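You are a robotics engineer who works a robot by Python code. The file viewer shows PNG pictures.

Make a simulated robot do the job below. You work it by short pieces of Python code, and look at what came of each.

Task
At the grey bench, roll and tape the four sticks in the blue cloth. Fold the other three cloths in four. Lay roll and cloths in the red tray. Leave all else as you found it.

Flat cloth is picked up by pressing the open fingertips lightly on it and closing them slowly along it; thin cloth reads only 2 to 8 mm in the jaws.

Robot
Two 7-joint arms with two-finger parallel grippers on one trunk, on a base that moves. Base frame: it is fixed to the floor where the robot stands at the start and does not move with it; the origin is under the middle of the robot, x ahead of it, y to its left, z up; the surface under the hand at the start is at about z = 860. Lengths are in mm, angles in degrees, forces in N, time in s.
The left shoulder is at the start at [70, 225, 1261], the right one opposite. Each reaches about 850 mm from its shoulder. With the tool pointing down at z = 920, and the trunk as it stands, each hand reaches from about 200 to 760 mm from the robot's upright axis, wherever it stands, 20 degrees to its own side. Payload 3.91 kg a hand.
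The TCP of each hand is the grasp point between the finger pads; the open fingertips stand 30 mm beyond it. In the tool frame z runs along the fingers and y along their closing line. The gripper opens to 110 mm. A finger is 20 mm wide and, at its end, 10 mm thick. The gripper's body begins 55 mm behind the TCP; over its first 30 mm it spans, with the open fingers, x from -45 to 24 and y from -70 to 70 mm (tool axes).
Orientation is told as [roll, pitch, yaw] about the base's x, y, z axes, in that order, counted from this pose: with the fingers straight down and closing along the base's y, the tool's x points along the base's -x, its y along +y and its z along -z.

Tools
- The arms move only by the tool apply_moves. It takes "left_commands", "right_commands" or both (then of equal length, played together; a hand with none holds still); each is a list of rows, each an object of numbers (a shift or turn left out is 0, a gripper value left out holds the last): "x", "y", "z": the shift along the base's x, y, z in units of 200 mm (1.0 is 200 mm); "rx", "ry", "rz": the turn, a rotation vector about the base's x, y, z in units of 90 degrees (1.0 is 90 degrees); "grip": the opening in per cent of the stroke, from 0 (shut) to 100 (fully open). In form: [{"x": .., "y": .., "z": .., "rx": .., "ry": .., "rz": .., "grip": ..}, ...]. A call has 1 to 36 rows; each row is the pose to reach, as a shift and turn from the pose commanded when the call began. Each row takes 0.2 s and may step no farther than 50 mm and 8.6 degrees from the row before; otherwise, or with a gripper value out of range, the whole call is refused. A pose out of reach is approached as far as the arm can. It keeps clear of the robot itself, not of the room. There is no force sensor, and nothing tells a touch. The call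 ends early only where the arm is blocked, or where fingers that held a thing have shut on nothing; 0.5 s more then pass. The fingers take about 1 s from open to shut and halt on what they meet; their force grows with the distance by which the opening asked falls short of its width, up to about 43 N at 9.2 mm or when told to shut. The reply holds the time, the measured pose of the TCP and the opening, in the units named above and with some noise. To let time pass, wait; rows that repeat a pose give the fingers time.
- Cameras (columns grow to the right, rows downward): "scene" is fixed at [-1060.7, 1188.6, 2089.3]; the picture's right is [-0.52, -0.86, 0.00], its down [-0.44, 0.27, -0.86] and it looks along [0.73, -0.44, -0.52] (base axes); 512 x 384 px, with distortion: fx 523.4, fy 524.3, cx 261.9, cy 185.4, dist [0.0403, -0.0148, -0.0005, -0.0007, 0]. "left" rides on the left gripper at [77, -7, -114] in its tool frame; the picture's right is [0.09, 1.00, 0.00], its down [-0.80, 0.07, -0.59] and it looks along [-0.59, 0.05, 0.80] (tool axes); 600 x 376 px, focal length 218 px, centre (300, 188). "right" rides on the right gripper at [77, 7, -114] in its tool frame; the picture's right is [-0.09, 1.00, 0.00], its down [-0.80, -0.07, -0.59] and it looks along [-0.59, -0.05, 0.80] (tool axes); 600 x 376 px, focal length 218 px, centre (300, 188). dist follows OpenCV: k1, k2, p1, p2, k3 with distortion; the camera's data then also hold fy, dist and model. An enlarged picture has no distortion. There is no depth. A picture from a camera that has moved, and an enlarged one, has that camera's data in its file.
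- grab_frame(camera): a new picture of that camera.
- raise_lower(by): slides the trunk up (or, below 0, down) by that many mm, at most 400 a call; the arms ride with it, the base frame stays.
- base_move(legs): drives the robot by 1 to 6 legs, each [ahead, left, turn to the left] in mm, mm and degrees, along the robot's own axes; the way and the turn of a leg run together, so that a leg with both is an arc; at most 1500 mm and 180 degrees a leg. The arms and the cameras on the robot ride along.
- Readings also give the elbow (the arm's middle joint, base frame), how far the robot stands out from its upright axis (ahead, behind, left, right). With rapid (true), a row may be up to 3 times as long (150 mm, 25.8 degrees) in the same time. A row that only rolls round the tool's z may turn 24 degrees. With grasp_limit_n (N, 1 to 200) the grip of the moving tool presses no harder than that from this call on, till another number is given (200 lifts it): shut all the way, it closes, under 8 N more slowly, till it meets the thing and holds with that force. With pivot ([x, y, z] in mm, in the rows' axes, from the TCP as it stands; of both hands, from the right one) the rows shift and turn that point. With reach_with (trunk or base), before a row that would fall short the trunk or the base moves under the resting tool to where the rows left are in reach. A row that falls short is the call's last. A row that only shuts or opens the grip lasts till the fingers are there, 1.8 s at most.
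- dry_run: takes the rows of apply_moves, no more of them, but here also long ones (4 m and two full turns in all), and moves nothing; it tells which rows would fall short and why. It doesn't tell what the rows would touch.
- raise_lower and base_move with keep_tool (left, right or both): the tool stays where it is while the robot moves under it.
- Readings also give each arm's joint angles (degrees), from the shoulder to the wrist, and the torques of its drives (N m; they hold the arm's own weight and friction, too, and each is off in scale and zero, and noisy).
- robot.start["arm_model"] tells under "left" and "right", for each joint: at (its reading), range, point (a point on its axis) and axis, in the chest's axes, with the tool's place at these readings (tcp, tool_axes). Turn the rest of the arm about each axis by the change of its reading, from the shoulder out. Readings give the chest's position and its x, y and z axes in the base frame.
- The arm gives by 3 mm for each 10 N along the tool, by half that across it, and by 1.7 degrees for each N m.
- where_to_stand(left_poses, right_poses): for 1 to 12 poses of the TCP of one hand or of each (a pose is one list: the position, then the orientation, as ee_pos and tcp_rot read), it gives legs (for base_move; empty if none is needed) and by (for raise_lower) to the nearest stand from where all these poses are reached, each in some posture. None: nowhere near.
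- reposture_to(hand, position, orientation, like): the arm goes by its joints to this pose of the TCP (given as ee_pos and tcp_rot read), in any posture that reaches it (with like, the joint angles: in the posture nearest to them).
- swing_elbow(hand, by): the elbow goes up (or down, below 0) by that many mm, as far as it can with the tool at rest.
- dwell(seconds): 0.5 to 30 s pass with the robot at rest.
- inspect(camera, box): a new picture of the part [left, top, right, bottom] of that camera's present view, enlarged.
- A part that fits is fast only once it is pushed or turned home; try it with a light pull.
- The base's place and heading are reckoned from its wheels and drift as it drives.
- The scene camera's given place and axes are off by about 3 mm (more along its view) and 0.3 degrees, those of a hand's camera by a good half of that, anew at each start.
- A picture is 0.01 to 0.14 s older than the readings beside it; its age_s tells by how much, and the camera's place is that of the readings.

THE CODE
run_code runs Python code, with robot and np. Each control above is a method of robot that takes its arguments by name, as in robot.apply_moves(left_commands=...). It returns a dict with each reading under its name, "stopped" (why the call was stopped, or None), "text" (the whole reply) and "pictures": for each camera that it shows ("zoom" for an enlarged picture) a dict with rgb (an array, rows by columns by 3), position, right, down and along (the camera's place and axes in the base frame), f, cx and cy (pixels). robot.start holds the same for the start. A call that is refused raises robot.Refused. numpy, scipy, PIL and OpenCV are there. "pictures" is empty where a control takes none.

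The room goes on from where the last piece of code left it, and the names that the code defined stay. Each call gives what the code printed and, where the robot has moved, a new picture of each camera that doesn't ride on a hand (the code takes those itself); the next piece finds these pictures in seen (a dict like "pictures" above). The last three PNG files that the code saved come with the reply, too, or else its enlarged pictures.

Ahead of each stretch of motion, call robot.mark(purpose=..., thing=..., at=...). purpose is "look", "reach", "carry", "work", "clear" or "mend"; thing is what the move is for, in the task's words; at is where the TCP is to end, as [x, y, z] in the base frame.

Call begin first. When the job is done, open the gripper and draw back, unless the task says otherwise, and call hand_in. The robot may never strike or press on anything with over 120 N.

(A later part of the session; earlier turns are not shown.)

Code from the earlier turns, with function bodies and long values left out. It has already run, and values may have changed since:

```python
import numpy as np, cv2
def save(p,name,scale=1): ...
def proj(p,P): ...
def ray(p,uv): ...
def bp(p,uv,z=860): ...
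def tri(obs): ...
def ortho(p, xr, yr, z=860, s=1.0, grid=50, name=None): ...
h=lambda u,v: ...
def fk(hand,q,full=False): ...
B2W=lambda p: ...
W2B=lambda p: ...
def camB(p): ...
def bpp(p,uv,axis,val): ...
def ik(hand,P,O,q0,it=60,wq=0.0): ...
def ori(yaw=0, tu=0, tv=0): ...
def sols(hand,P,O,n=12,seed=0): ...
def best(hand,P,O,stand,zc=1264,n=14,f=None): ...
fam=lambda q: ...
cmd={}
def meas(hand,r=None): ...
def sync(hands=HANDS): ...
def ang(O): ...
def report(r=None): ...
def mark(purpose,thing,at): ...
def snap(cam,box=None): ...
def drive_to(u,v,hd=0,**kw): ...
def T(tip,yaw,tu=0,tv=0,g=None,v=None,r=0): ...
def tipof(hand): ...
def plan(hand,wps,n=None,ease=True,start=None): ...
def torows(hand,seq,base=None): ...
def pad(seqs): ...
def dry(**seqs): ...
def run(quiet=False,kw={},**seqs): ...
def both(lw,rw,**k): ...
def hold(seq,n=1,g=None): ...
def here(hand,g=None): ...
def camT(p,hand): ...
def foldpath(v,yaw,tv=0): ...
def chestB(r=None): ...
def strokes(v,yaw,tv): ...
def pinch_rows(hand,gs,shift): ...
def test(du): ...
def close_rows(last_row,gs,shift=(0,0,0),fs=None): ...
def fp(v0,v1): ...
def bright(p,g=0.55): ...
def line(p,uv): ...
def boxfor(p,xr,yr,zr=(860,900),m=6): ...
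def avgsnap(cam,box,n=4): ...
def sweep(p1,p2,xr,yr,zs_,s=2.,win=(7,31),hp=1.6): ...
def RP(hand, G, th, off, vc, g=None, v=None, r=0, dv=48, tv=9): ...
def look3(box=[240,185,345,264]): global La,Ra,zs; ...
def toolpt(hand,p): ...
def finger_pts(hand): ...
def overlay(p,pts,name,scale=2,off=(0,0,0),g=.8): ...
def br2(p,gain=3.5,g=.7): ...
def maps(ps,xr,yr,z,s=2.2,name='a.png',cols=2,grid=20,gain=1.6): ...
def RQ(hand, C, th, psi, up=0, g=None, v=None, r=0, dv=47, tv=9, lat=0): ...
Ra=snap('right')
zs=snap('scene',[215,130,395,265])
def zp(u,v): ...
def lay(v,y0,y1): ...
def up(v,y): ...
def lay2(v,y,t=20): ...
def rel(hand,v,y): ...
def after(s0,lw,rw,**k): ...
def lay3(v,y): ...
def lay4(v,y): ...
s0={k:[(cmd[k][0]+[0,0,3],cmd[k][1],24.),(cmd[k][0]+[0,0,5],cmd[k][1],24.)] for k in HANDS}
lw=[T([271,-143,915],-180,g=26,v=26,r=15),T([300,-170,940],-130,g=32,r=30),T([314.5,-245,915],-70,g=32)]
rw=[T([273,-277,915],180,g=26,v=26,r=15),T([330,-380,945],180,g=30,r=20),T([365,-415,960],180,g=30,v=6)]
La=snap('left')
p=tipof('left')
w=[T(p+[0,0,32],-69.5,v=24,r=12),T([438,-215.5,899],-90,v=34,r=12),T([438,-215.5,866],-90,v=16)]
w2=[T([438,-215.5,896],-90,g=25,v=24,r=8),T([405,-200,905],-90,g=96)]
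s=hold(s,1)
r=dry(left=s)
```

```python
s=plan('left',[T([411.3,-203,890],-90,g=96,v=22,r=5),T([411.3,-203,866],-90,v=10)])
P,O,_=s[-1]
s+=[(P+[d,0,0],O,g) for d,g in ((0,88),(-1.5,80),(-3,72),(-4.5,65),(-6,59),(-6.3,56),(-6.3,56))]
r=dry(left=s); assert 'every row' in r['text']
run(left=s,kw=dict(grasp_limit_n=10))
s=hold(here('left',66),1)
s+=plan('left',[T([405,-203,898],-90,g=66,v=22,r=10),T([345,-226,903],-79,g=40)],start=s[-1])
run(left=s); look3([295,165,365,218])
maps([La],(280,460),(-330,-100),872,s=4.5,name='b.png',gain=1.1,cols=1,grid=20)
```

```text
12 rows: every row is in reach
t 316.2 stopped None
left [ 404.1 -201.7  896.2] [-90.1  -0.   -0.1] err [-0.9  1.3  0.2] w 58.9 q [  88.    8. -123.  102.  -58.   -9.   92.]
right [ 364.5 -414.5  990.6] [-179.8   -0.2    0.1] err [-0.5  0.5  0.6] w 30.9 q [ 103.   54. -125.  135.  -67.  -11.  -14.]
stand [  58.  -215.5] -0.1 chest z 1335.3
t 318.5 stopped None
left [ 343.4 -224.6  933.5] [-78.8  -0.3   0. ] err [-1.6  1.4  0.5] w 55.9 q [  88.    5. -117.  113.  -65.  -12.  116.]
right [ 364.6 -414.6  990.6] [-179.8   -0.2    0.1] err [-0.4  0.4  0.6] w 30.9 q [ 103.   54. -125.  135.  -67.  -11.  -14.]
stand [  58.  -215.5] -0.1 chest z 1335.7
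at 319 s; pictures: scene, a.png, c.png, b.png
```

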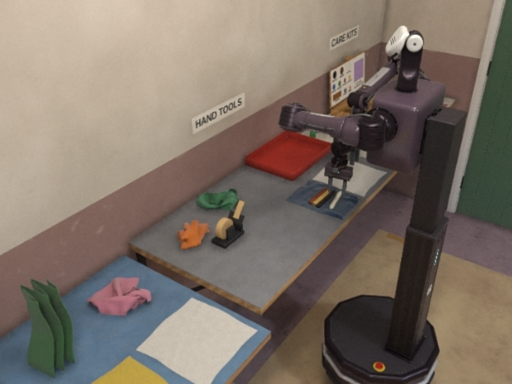

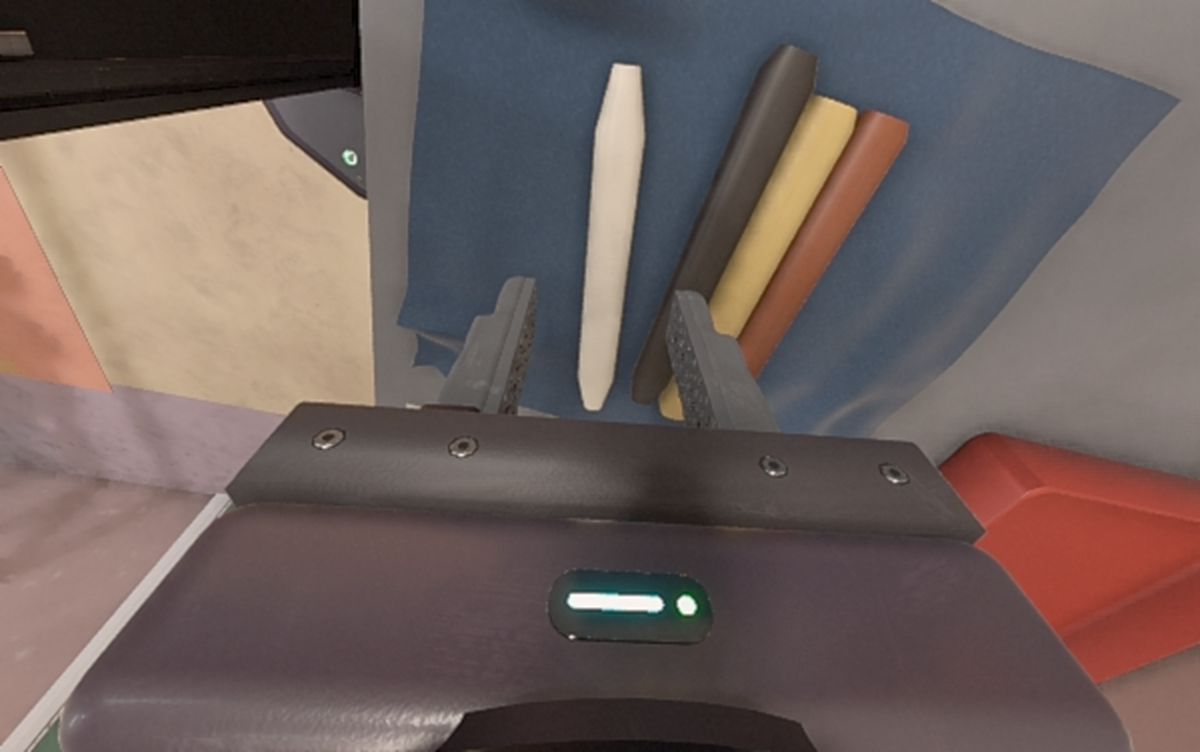

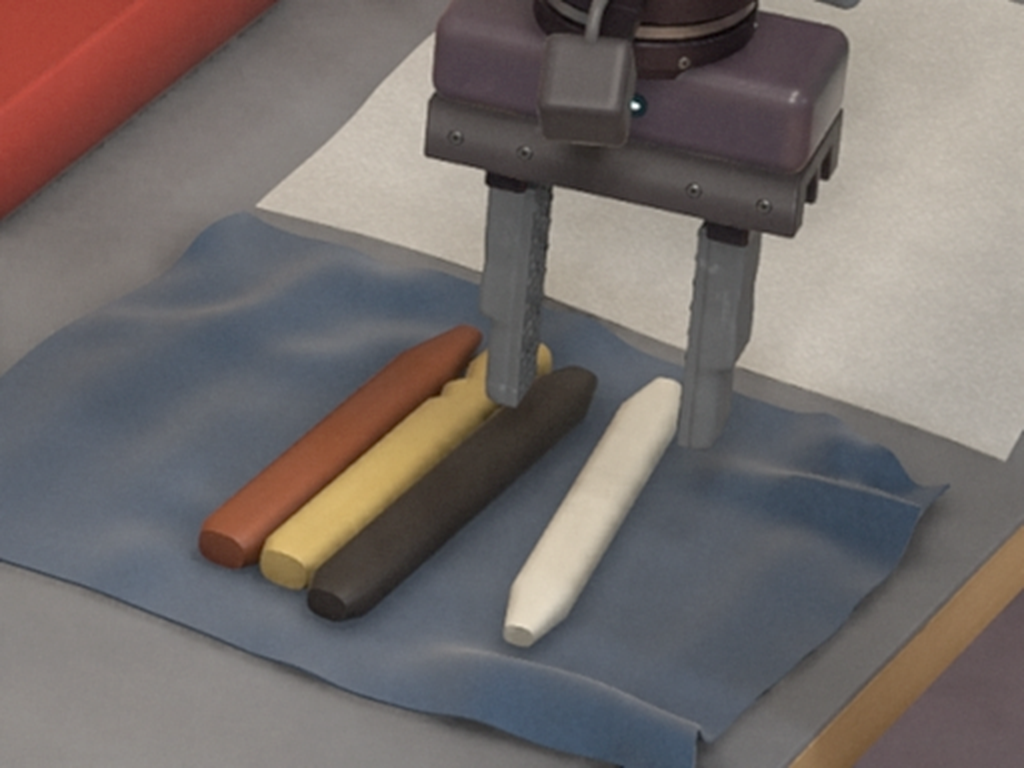

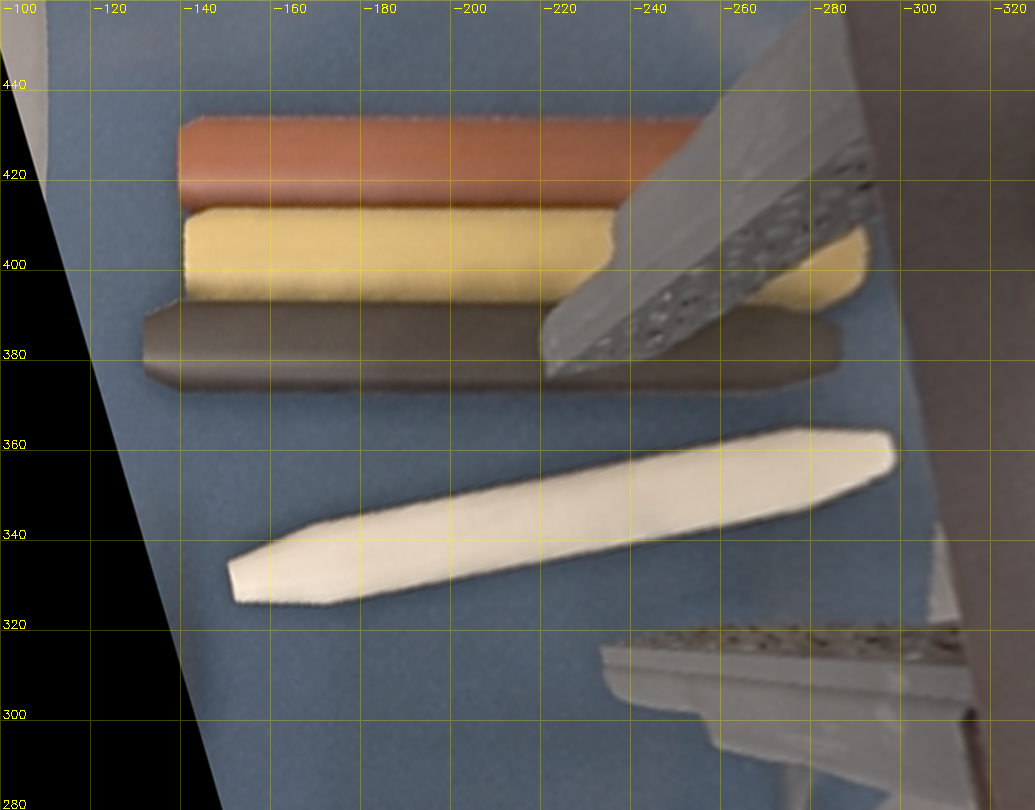

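```python
mark('mend','white stick',[394,-214,914])
s=plan('left',[T([345.8,-226.3,884],-79,g=31,v=14),T([345.8,-226.3,865.5],-79,v=12)])
run(left=s,quiet=True,kw=dict(grasp_limit_n=16)); run(left=here('left',0),kw=dict(grasp_limit_n=16))
p=tipof('left')
w=[T(p+[0,0,30],-79.5,v=22,r=12),T([394.3,-214.5,898],-90,v=26,r=8),T([394.3,-214.5,884],-90,v=8)]
s=plan('left',w); r=dry(left=s); assert 'every row' in r['text']
run(left=s); look3([295,165,365,218])
```

```text
t 322.4 stopped None
left [ 345.6 -225.1  895.3] [-79.2   0.1   0. ] err [-0.2  1.2 -0.2] w 16.8 q [  84.    4. -120.  107.  -62.  -15.  112.]
right [ 364.6 -414.6  990.6] [-179.8   -0.2    0.1] err [-0.4  0.4  0.6] w 30.9 q [ 103.   54. -125.  135.  -67.  -11.  -14.]
stand [  58.  -215.5] -0.1 chest z 1335.7
6 rows: every row is in reach
t 324.7 stopped None
left [ 393.6 -213.2  914.1] [-89.8  -0.1  -0. ] err [-0.7  1.3  0.1] w 16.8 q [  89.    8. -120.  105.  -61.   -8.   96.]
right [ 364.5 -414.6  990.6] [-179.8   -0.2    0.1] err [-0.5  0.4  0.6] w 30.9 q [ 104.   54. -125.  135.  -67.  -11.  -14.]
stand [  58.  -215.5] -0.1 chest z 1334.9
at 325 s; pictures: scene, a.png, b.png, c.png
```

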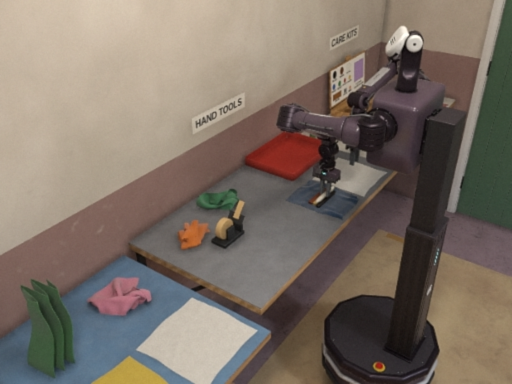

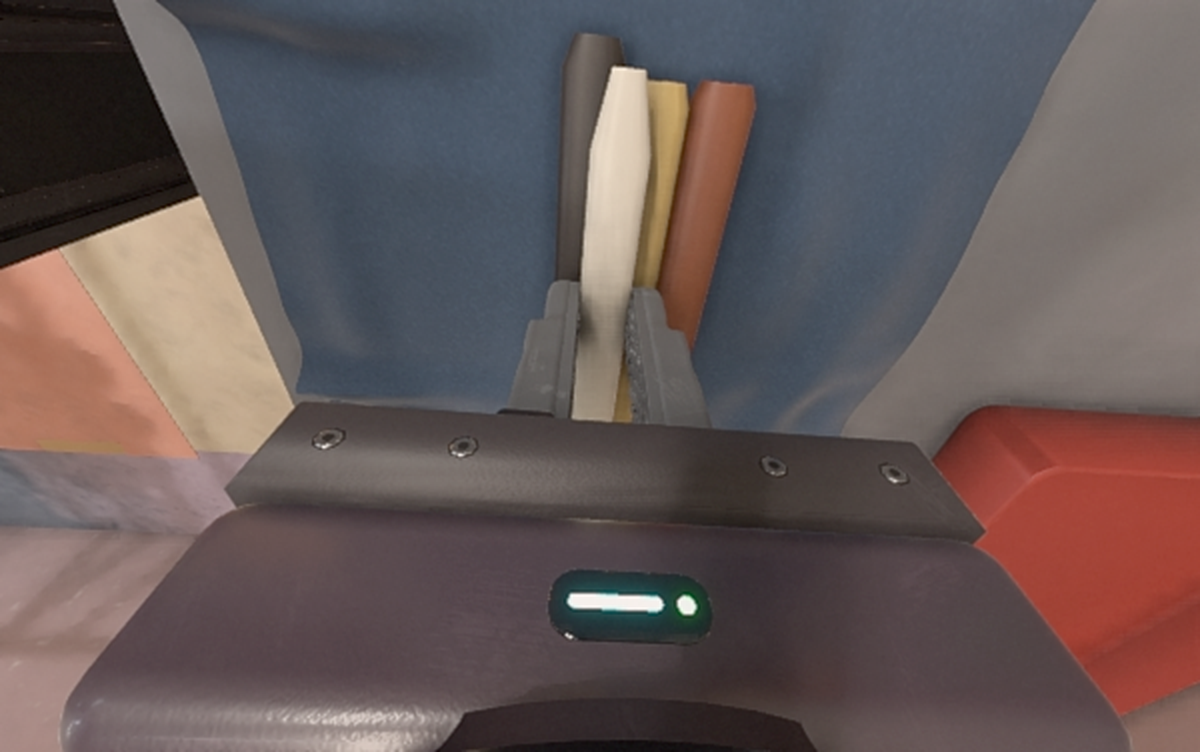

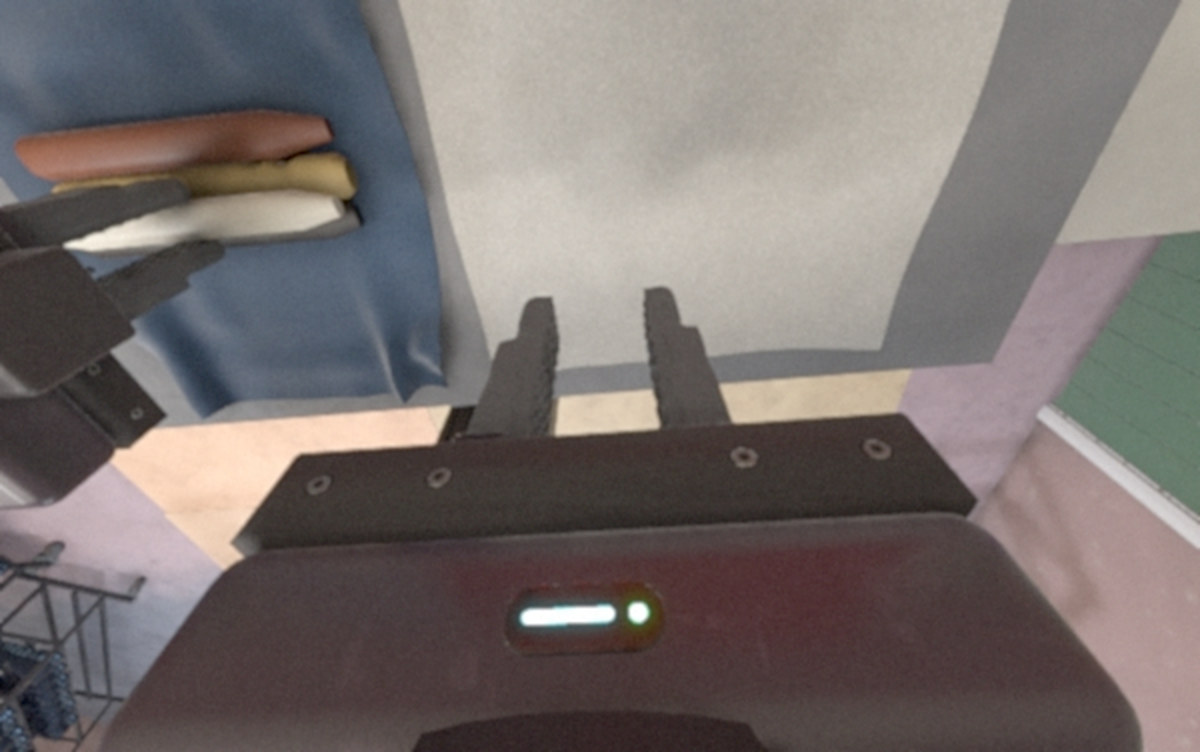

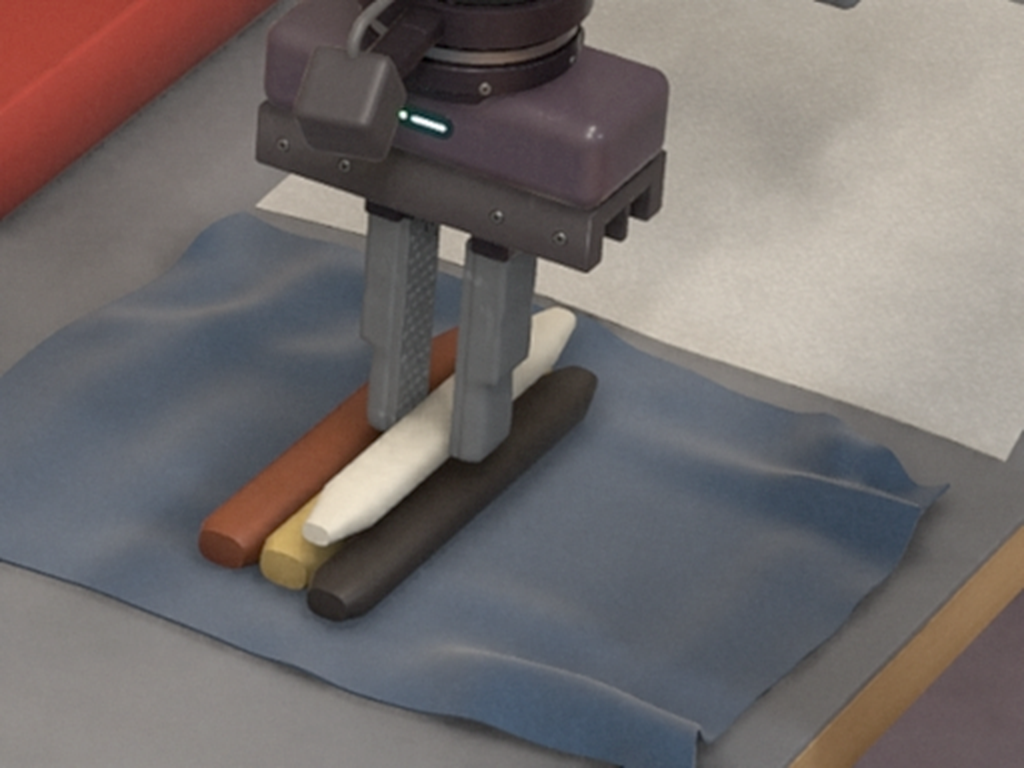

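```python
print('R',tri([(zs,h(920,507)),(Ra,h(403,402))])); print('L',tri([(zs,h(696,722)),(Ra,h(205,417))]))
run(left=hold(here('left',27),1),quiet=True)
mark('reach','blue cloth near hem',[271,-143,925])
lw=[T([394.3,-214.5,922],-90,g=27,v=24,r=15),T([335,-165,935],-135,g=30,r=30),T([272,-143,900],-180,g=34)]
rw=[T([325,-345,945],180,g=34,r=40),T([273,-276,900],180,g=34)]
s=both(lw,rw); r=dry(**s); assert 'every row' in r['text']
run(**s); look3([295,165,365,218])
```

```text
R (array([ 261.6, -272.3,  876.5]), [array([-3.6,  0.9]), array([1. , 1.1])])
L (array([ 262.3, -132.2,  878.1]), [array([-2. ,  0.2]), array([0.6, 0.5])])
14 rows: every row is in reach
t 329.6 stopped None
left [ 271.4 -141.4  929.8] [179.9   0.4   0.1] err [-0.6  1.6 -0.2] w 32.9 q [  98.    7. -133.  132.  -51.  -20.   25.]
right [ 272.3 -275.   930.4] [-179.8   -0.2    0.2] err [-0.7  1.   0.4] w 33.9 q [  85.   15. -121.  130.  -68.  -24.   21.]
stand [  58.  -215.5] -0.1 chest z 1336.0
at 330 s; pictures: scene, a.png, b.png, c.png
```

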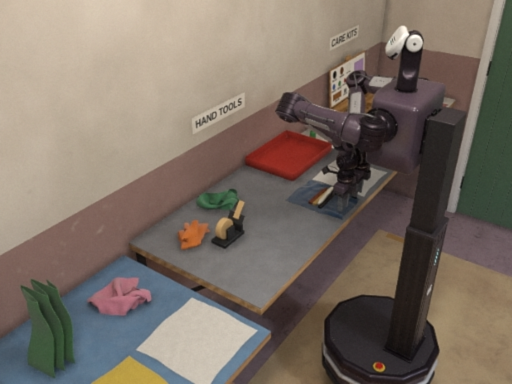

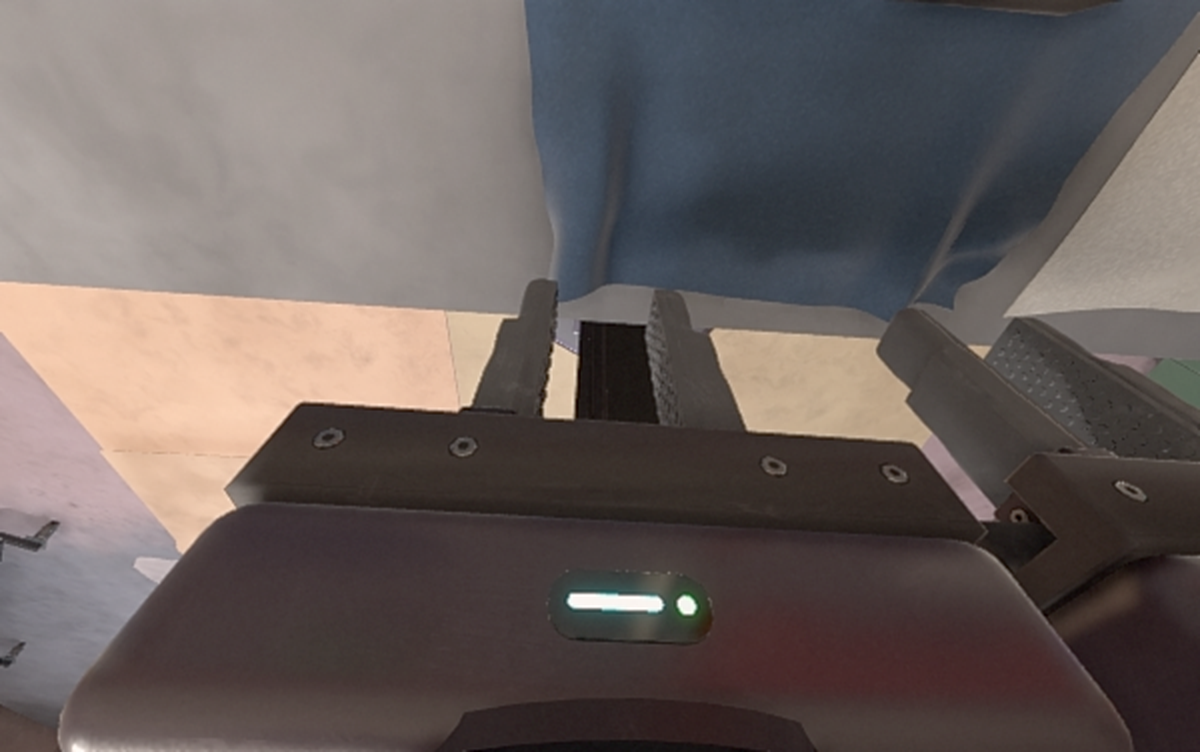

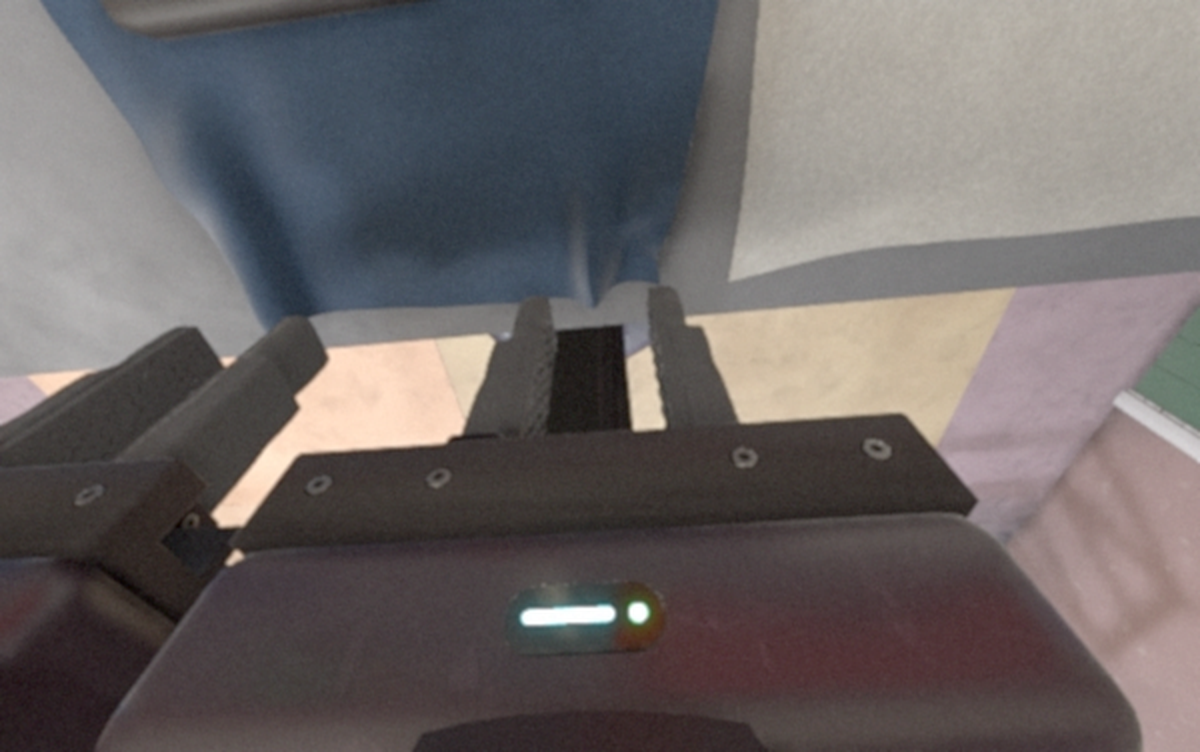

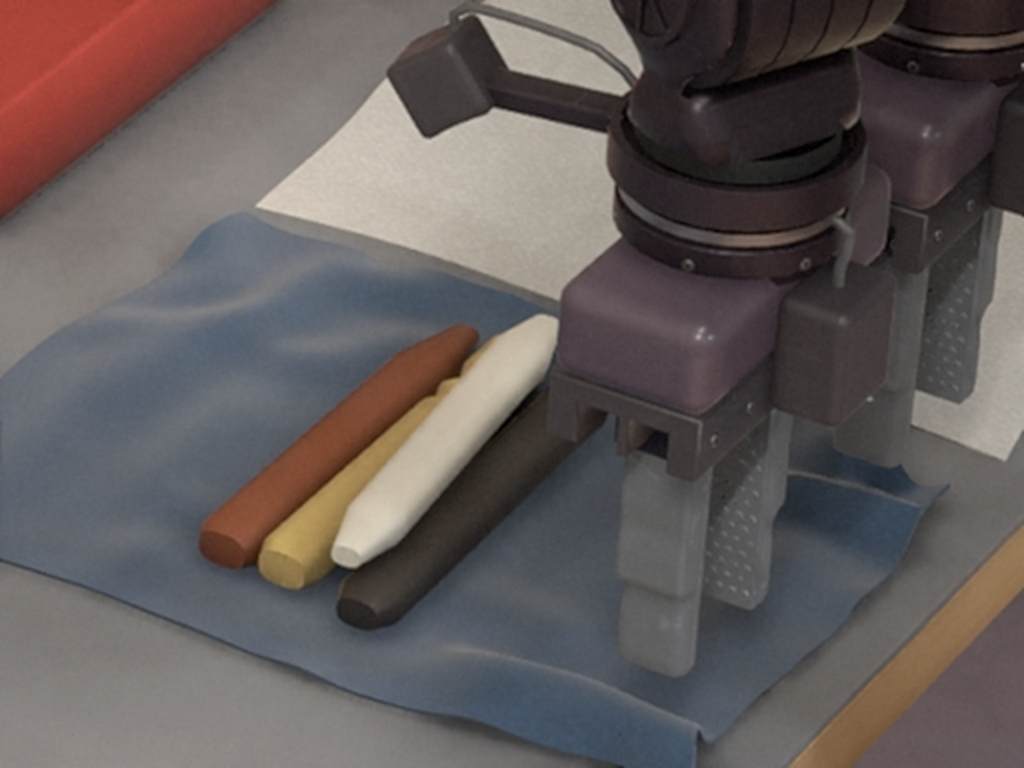

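```python
PL=np.array([272,-140,860.6]); PR=np.array([273,-276,860.6])
s=both([T(PL+[0,0,16],-180,g=34),T(PL,-180,v=10)],[T(PR+[0,0,16],180,g=34),T(PR,180,v=10)])
gs=[29,23,18,13,0]
s['left']+=close_rows(s['left'][-1],gs,[0,-2.5,0]); s['right']+=close_rows(s['right'][-1],gs,[0,1.5,0])
r=dry(**s); assert 'every row' in r['text']
run(**s,kw=dict(grasp_limit_n=15)); look3([295,165,365,218])
```

```text
10 rows: every row is in reach
t 334.8 stopped None
left [ 271.2 -142.2  891.6] [179.8   0.2   0.8] err [-0.8  0.3  1. ] w 2.7 q [  86.   12. -132.  126.  -55.  -26.   16.]
right [ 272.4 -270.2  891.7] [-179.9    0.1   -0.5] err [-0.6  4.3  1.1] w 2.7 q [  80.   14. -125.  124.  -62.  -28.   15.]
stand [  58.  -215.5] -0.1 chest z 1335.0
at 337 s; pictures: scene, a.png, b.png, c.png
```

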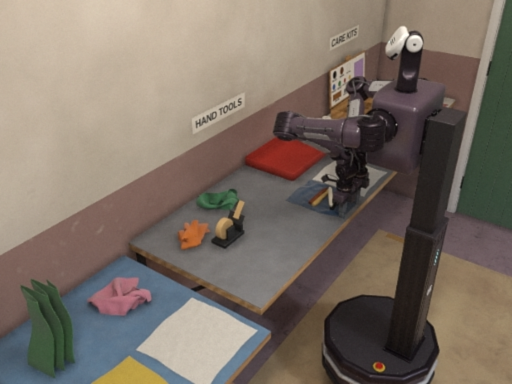

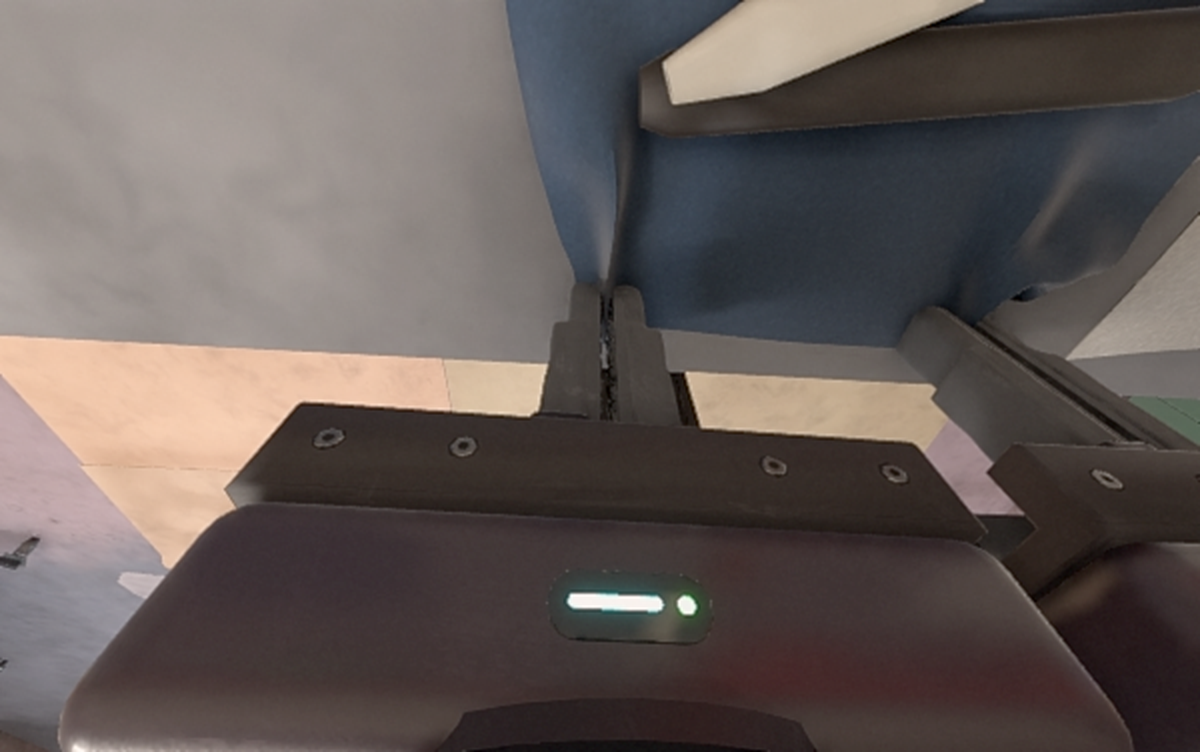

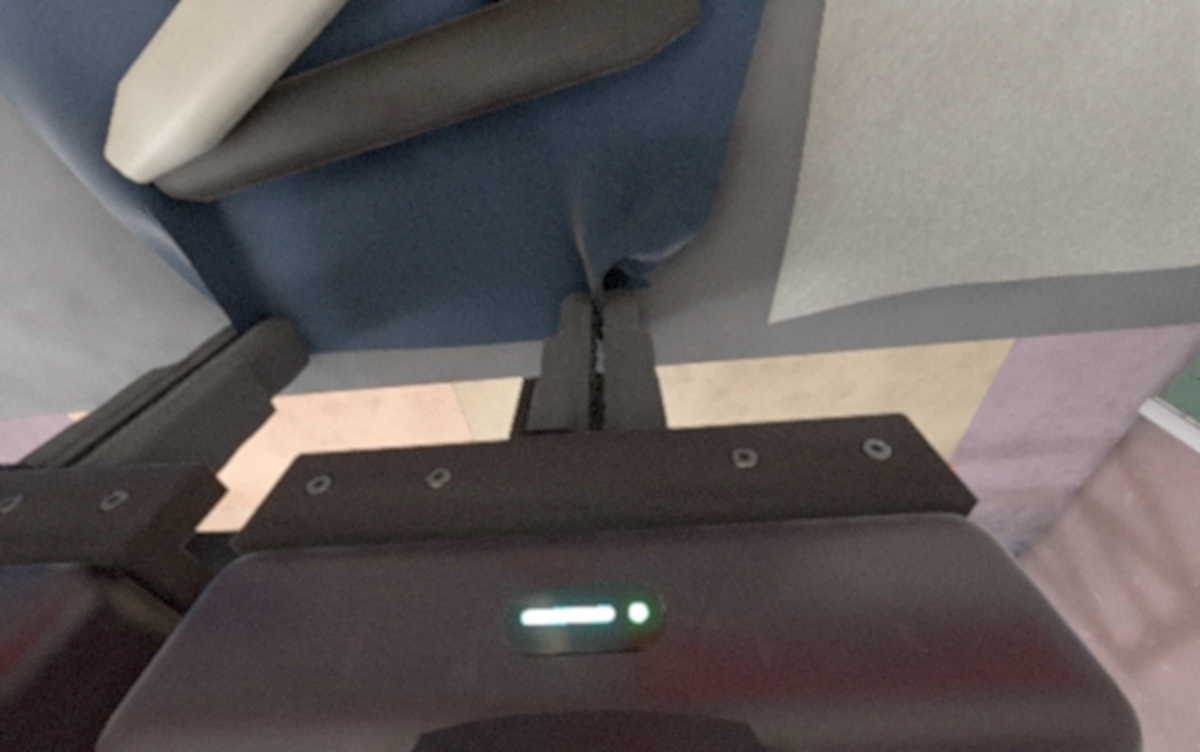

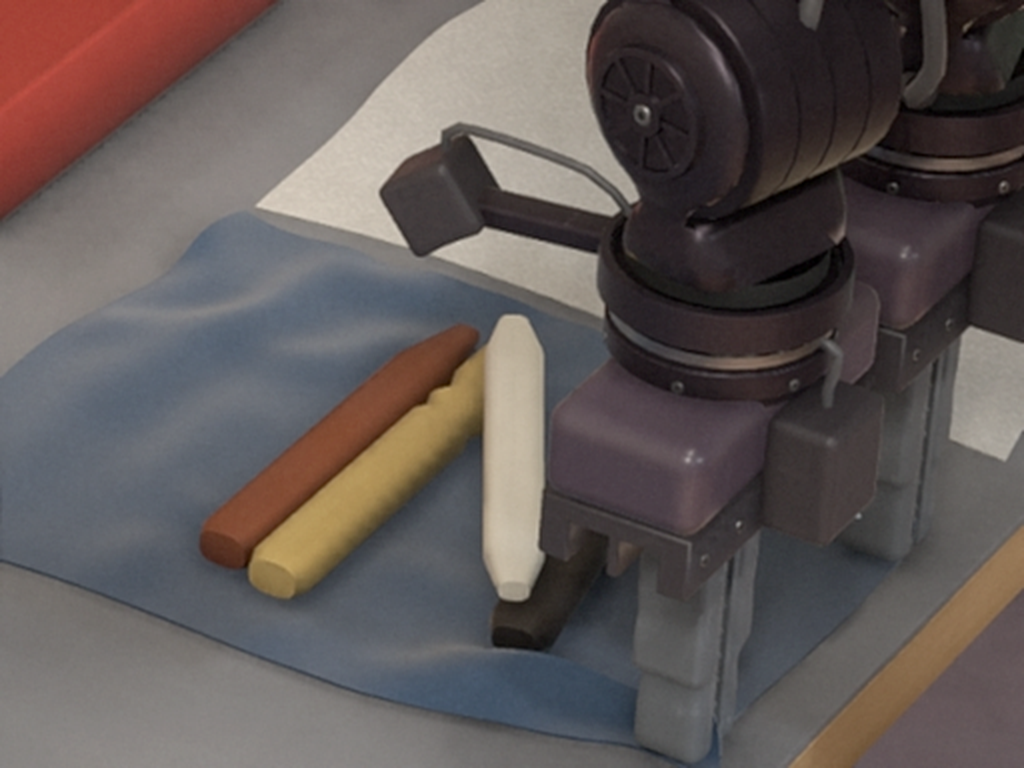

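```python
mark('work','blue cloth near hem',[305,-143,965])
vl,vr=-143.5,-273.5
def arc(pts,v=14): return both([T([u,vl,z],-180,t,v=v,r=8) for u,z,t in pts],[T([u,vr,z],180,t,v=v,r=8) for u,z,t in pts])
s=arc([(279,892,0),(291,916,2)]); r=dry(**s); assert 'every row' in r['text']
run(**s); look3([295,165,365,218])
```

```text
6 rows: every row is in reach
t 339.3 stopped None
left [ 290.9 -143.1  946.6] [179.9   2.    0.5] err [-1.1  0.4  0.6] w 2.7 q [  94.   16. -125.  131.  -60.  -16.   18.]
right [ 291.1 -270.4  946.7] [-180.     1.9   -0.3] err [-1.   3.1  0.7] w 2.7 q [  88.   18. -118.  129.  -67.  -18.   18.]
stand [  58.  -215.5] -0.1 chest z 1336.2
at 339 s; pictures: scene, a.png, b.png, c.png
```

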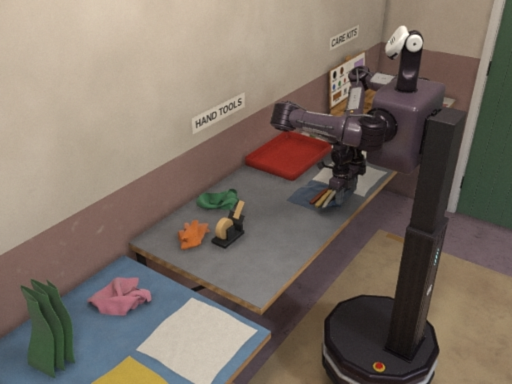

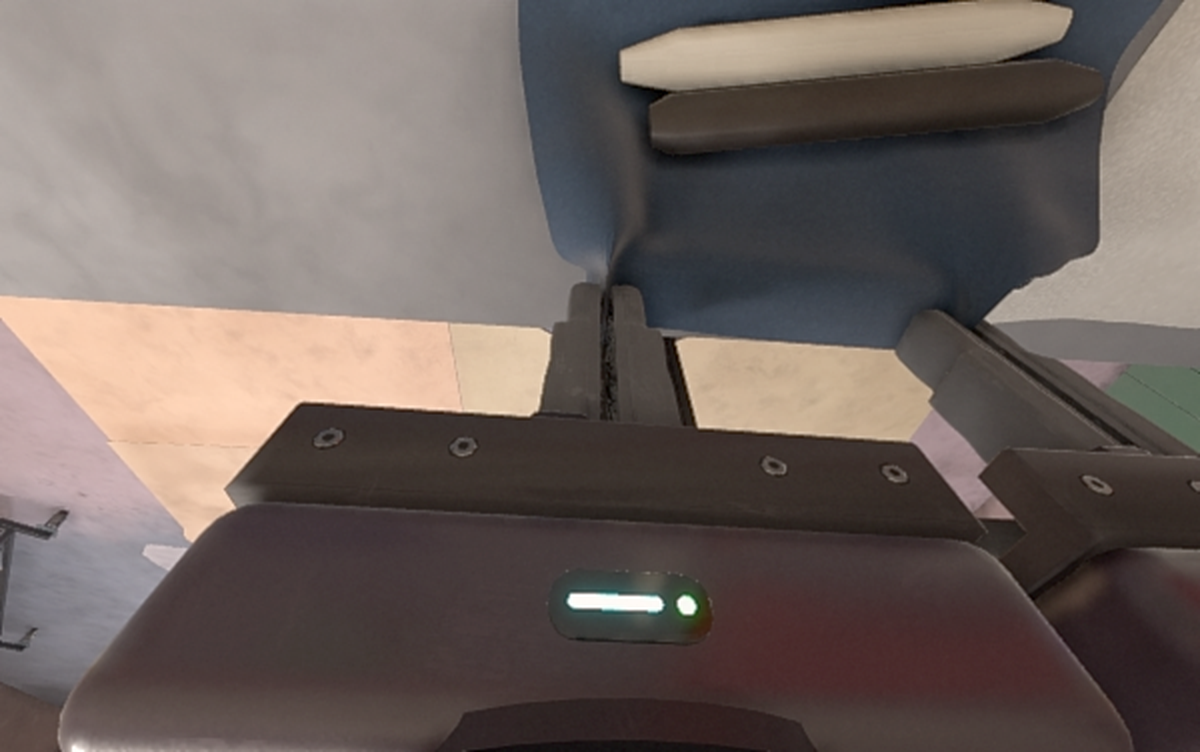

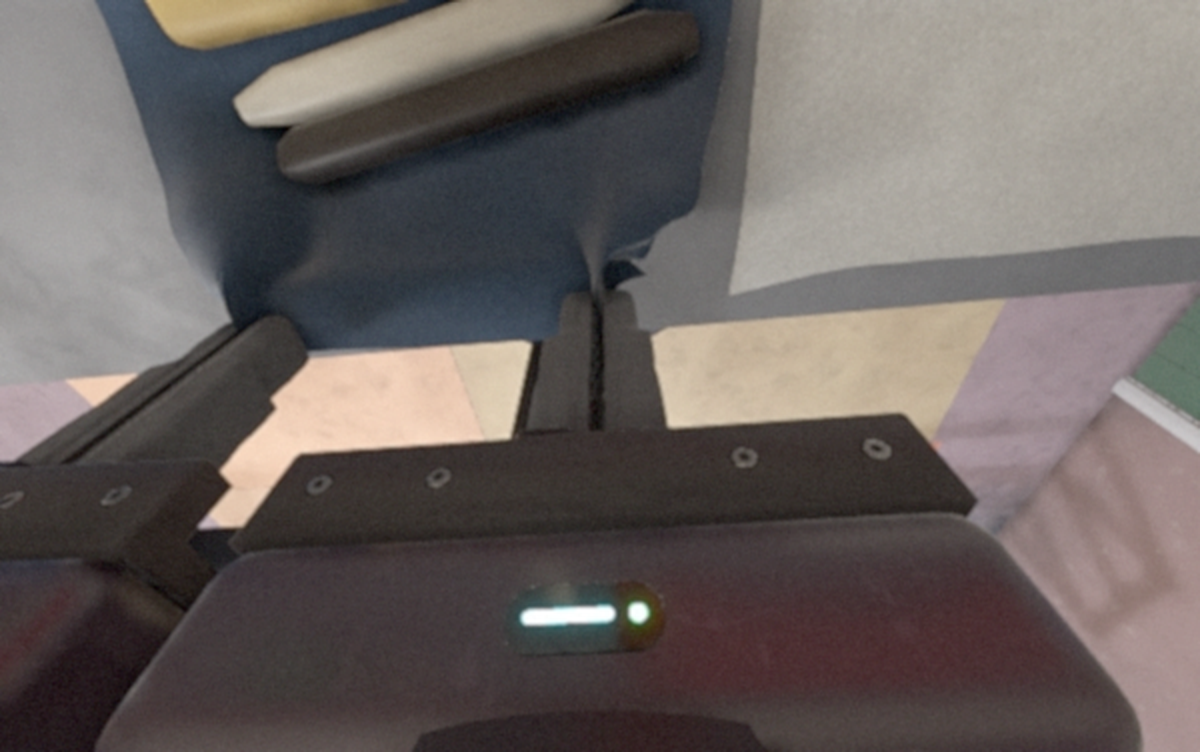

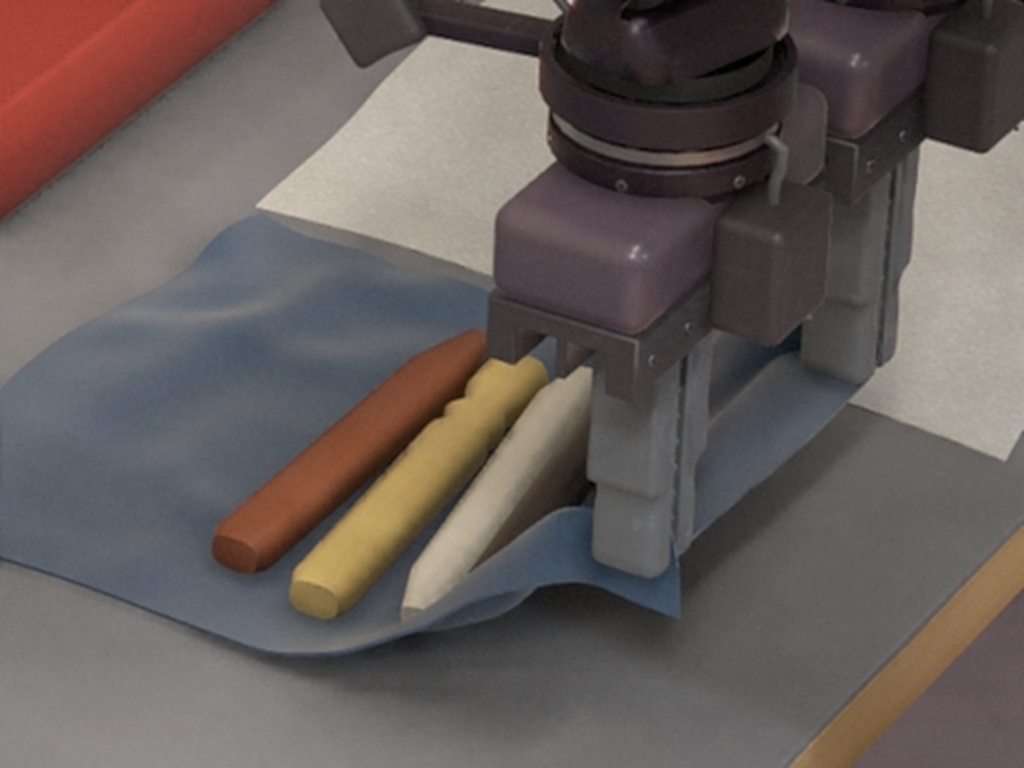

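```python
print('black L',tri([(La,h(652,122)),(Ra,h(288,155))])); print('black R',tri([(La,h(1100,85)),(Ra,h(696,40))]))
print('white L',tri([(La,h(621,66)),(Ra,h(240,112))])); print('white R',bp(La,h(1070,22),872))
print('yellow',bp(zs,h(315,600),872),bp(zs,h(540,368),872),'red',bp(zs,h(235,553),872),bp(zs,h(482,335),872))
print('edge R',bp(Ra,h(728,40),863),bp(Ra,h(730,0),863))
maps([La,Ra,zs],(290,480),(-340,-90),872,s=2.0,name='a.png',gain=1.3,cols=3)
```

```text
black L (array([ 346.3, -157.7,  879.5]), [array([-0.2,  1.4]), array([-0.6, -1.3])])
black R (array([ 368.9, -306.8,  882.8]), [array([-2.5,  4.2]), array([ 0. , -4.7])])
white L (array([ 361. , -145. ,  875.1]), [array([-0.2,  2.2]), array([-1. , -1.9])])
white R [ 386.8 -293.   872. ]
yellow [ 385.6 -134.3  872. ] [ 393.5 -286.3  872. ] red [ 417.5 -142.7  872. ] [ 417.5 -293.3  872. ]
edge R [ 365.  -321.5  863. ] [ 375.8 -321.1  863. ]
at 339 s; pictures: a.png
```

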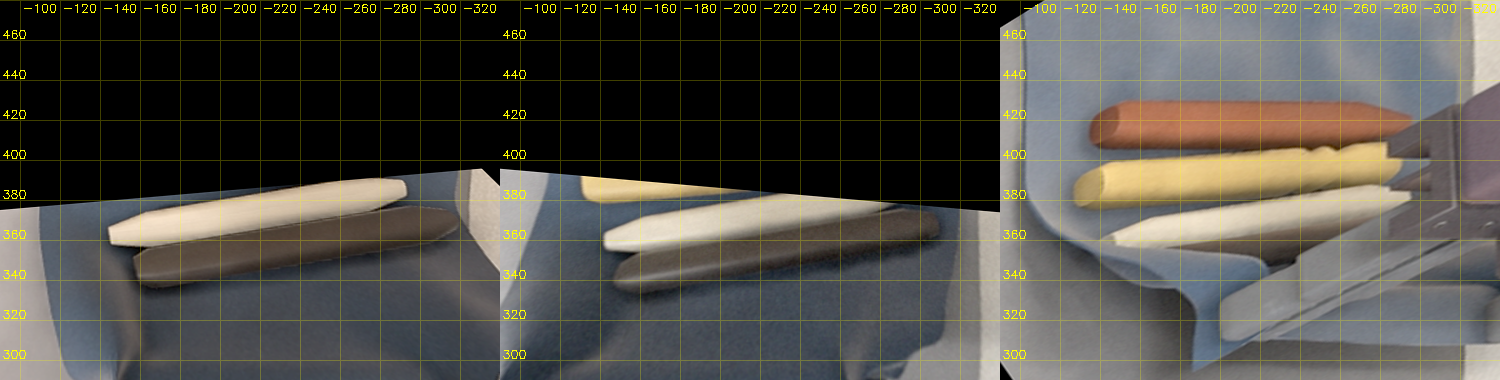

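```python
mark('work','blue cloth near hem',[476,-143,917])
s=arc([(314,932,6),(361,945,15)],v=16); r=dry(**s); assert 'every row' in r['text']
run(**s); look3([285,160,355,213])
```

```text
7 rows: every row is in reach
t 341.2 stopped None
left [ 367.8 -142.6  974.5] [179.7  15.2   0.6] err [-0.9  0.9  0.5] w 2.7 q [  99.   23. -121.  116.  -61.   11.   -0.]
right [ 367.8 -270.   975.2] [-179.8   14.9   -0.5] err [-1.   3.5  1.2] w 2.7 q [  92.   23. -112.  113.  -69.    8.   -2.]
stand [  58.  -215.5] -0.1 chest z 1336.2
at 341 s; pictures: scene, a.png, b.png, c.png
```

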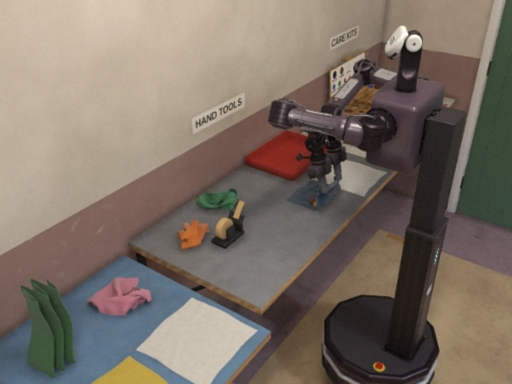

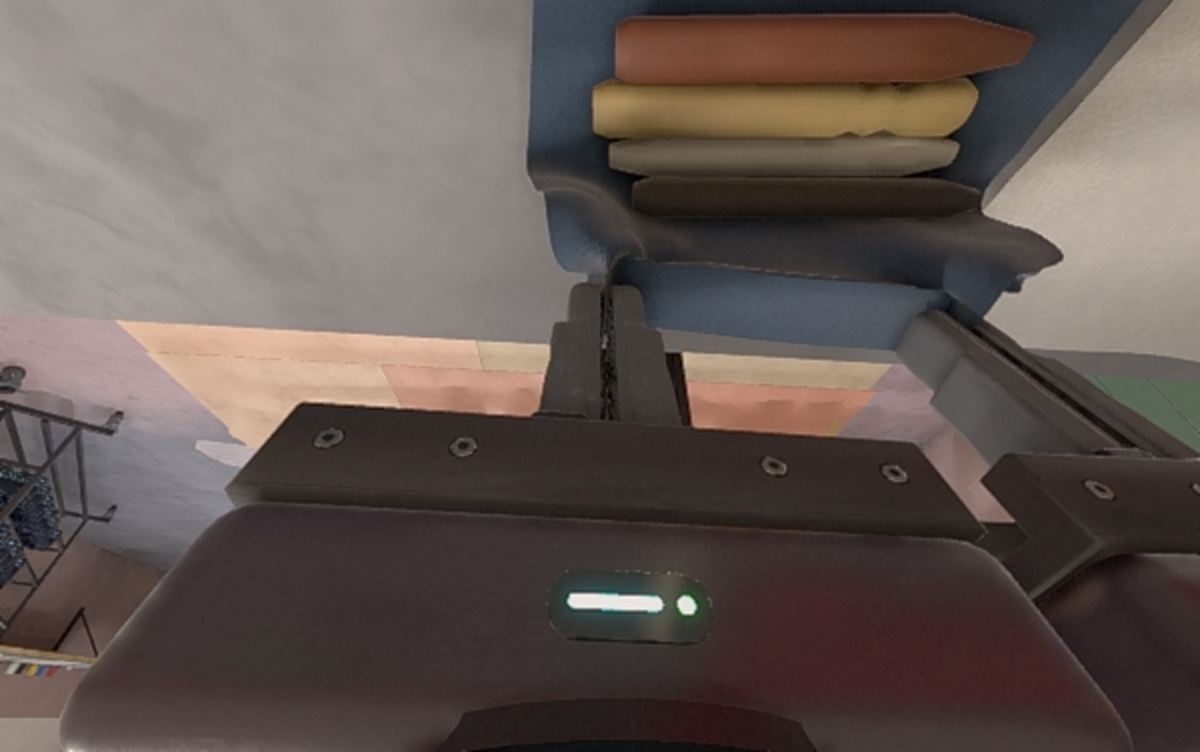

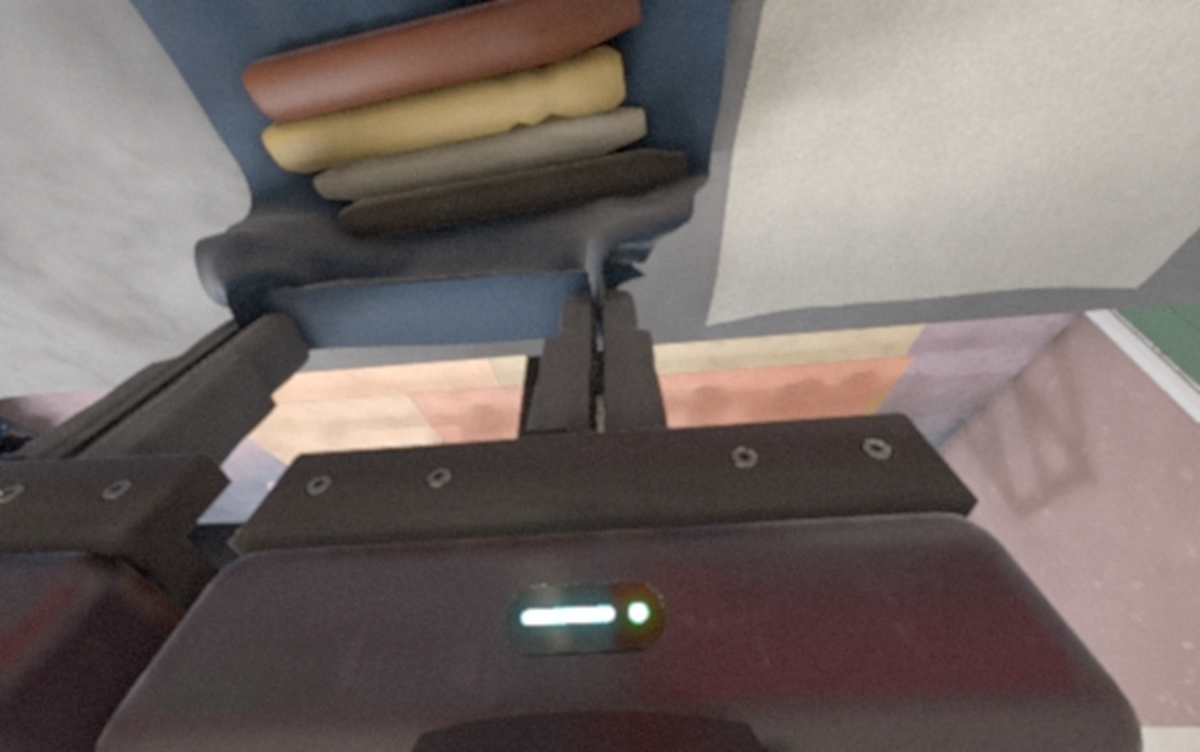

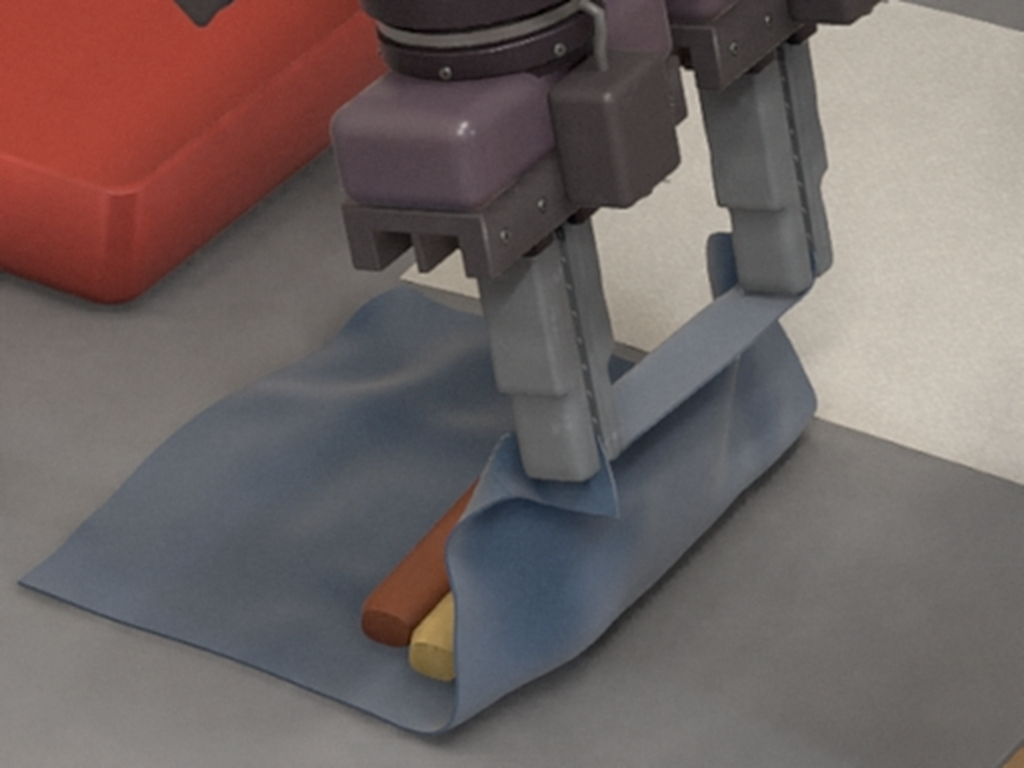

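```python
for n,a,b in (('black L',(633,195),(342,218)),('black R',(978,198),(686,166)),('white L',(610,155),(315,186)),('white R',(958,153),(645,124)),('yellow L',(594,108),(275,148)),('red L',(617,50),(258,92)),('red R',(1032,45),(638,10))):
    print(n,tri([(La,h(*a)),(Ra,h(*b))])[0])
print('far corners',bp(zs,h(20,582),862),bp(zs,h(402,287),866))
maps([La,Ra,zs],(310,550),(-340,-90),872,s=2.0,name='a.png',gain=1.3,cols=3)
```

```text
black L [ 373.5 -155.6  887. ]
black R [ 382.4 -307.6  883.1]
white L [ 383.8 -144.6  875.6]
white R [ 396.9 -291.2  875.3]
yellow L [ 400.4 -136.5  873.8]
red L [ 420.4 -143.5  873.5]
red R [ 434.2 -288.9  876.9]
far corners [ 525.2 -115.3  862. ] [ 515.9 -326.1  866. ]
at 341 s; pictures: a.png
```

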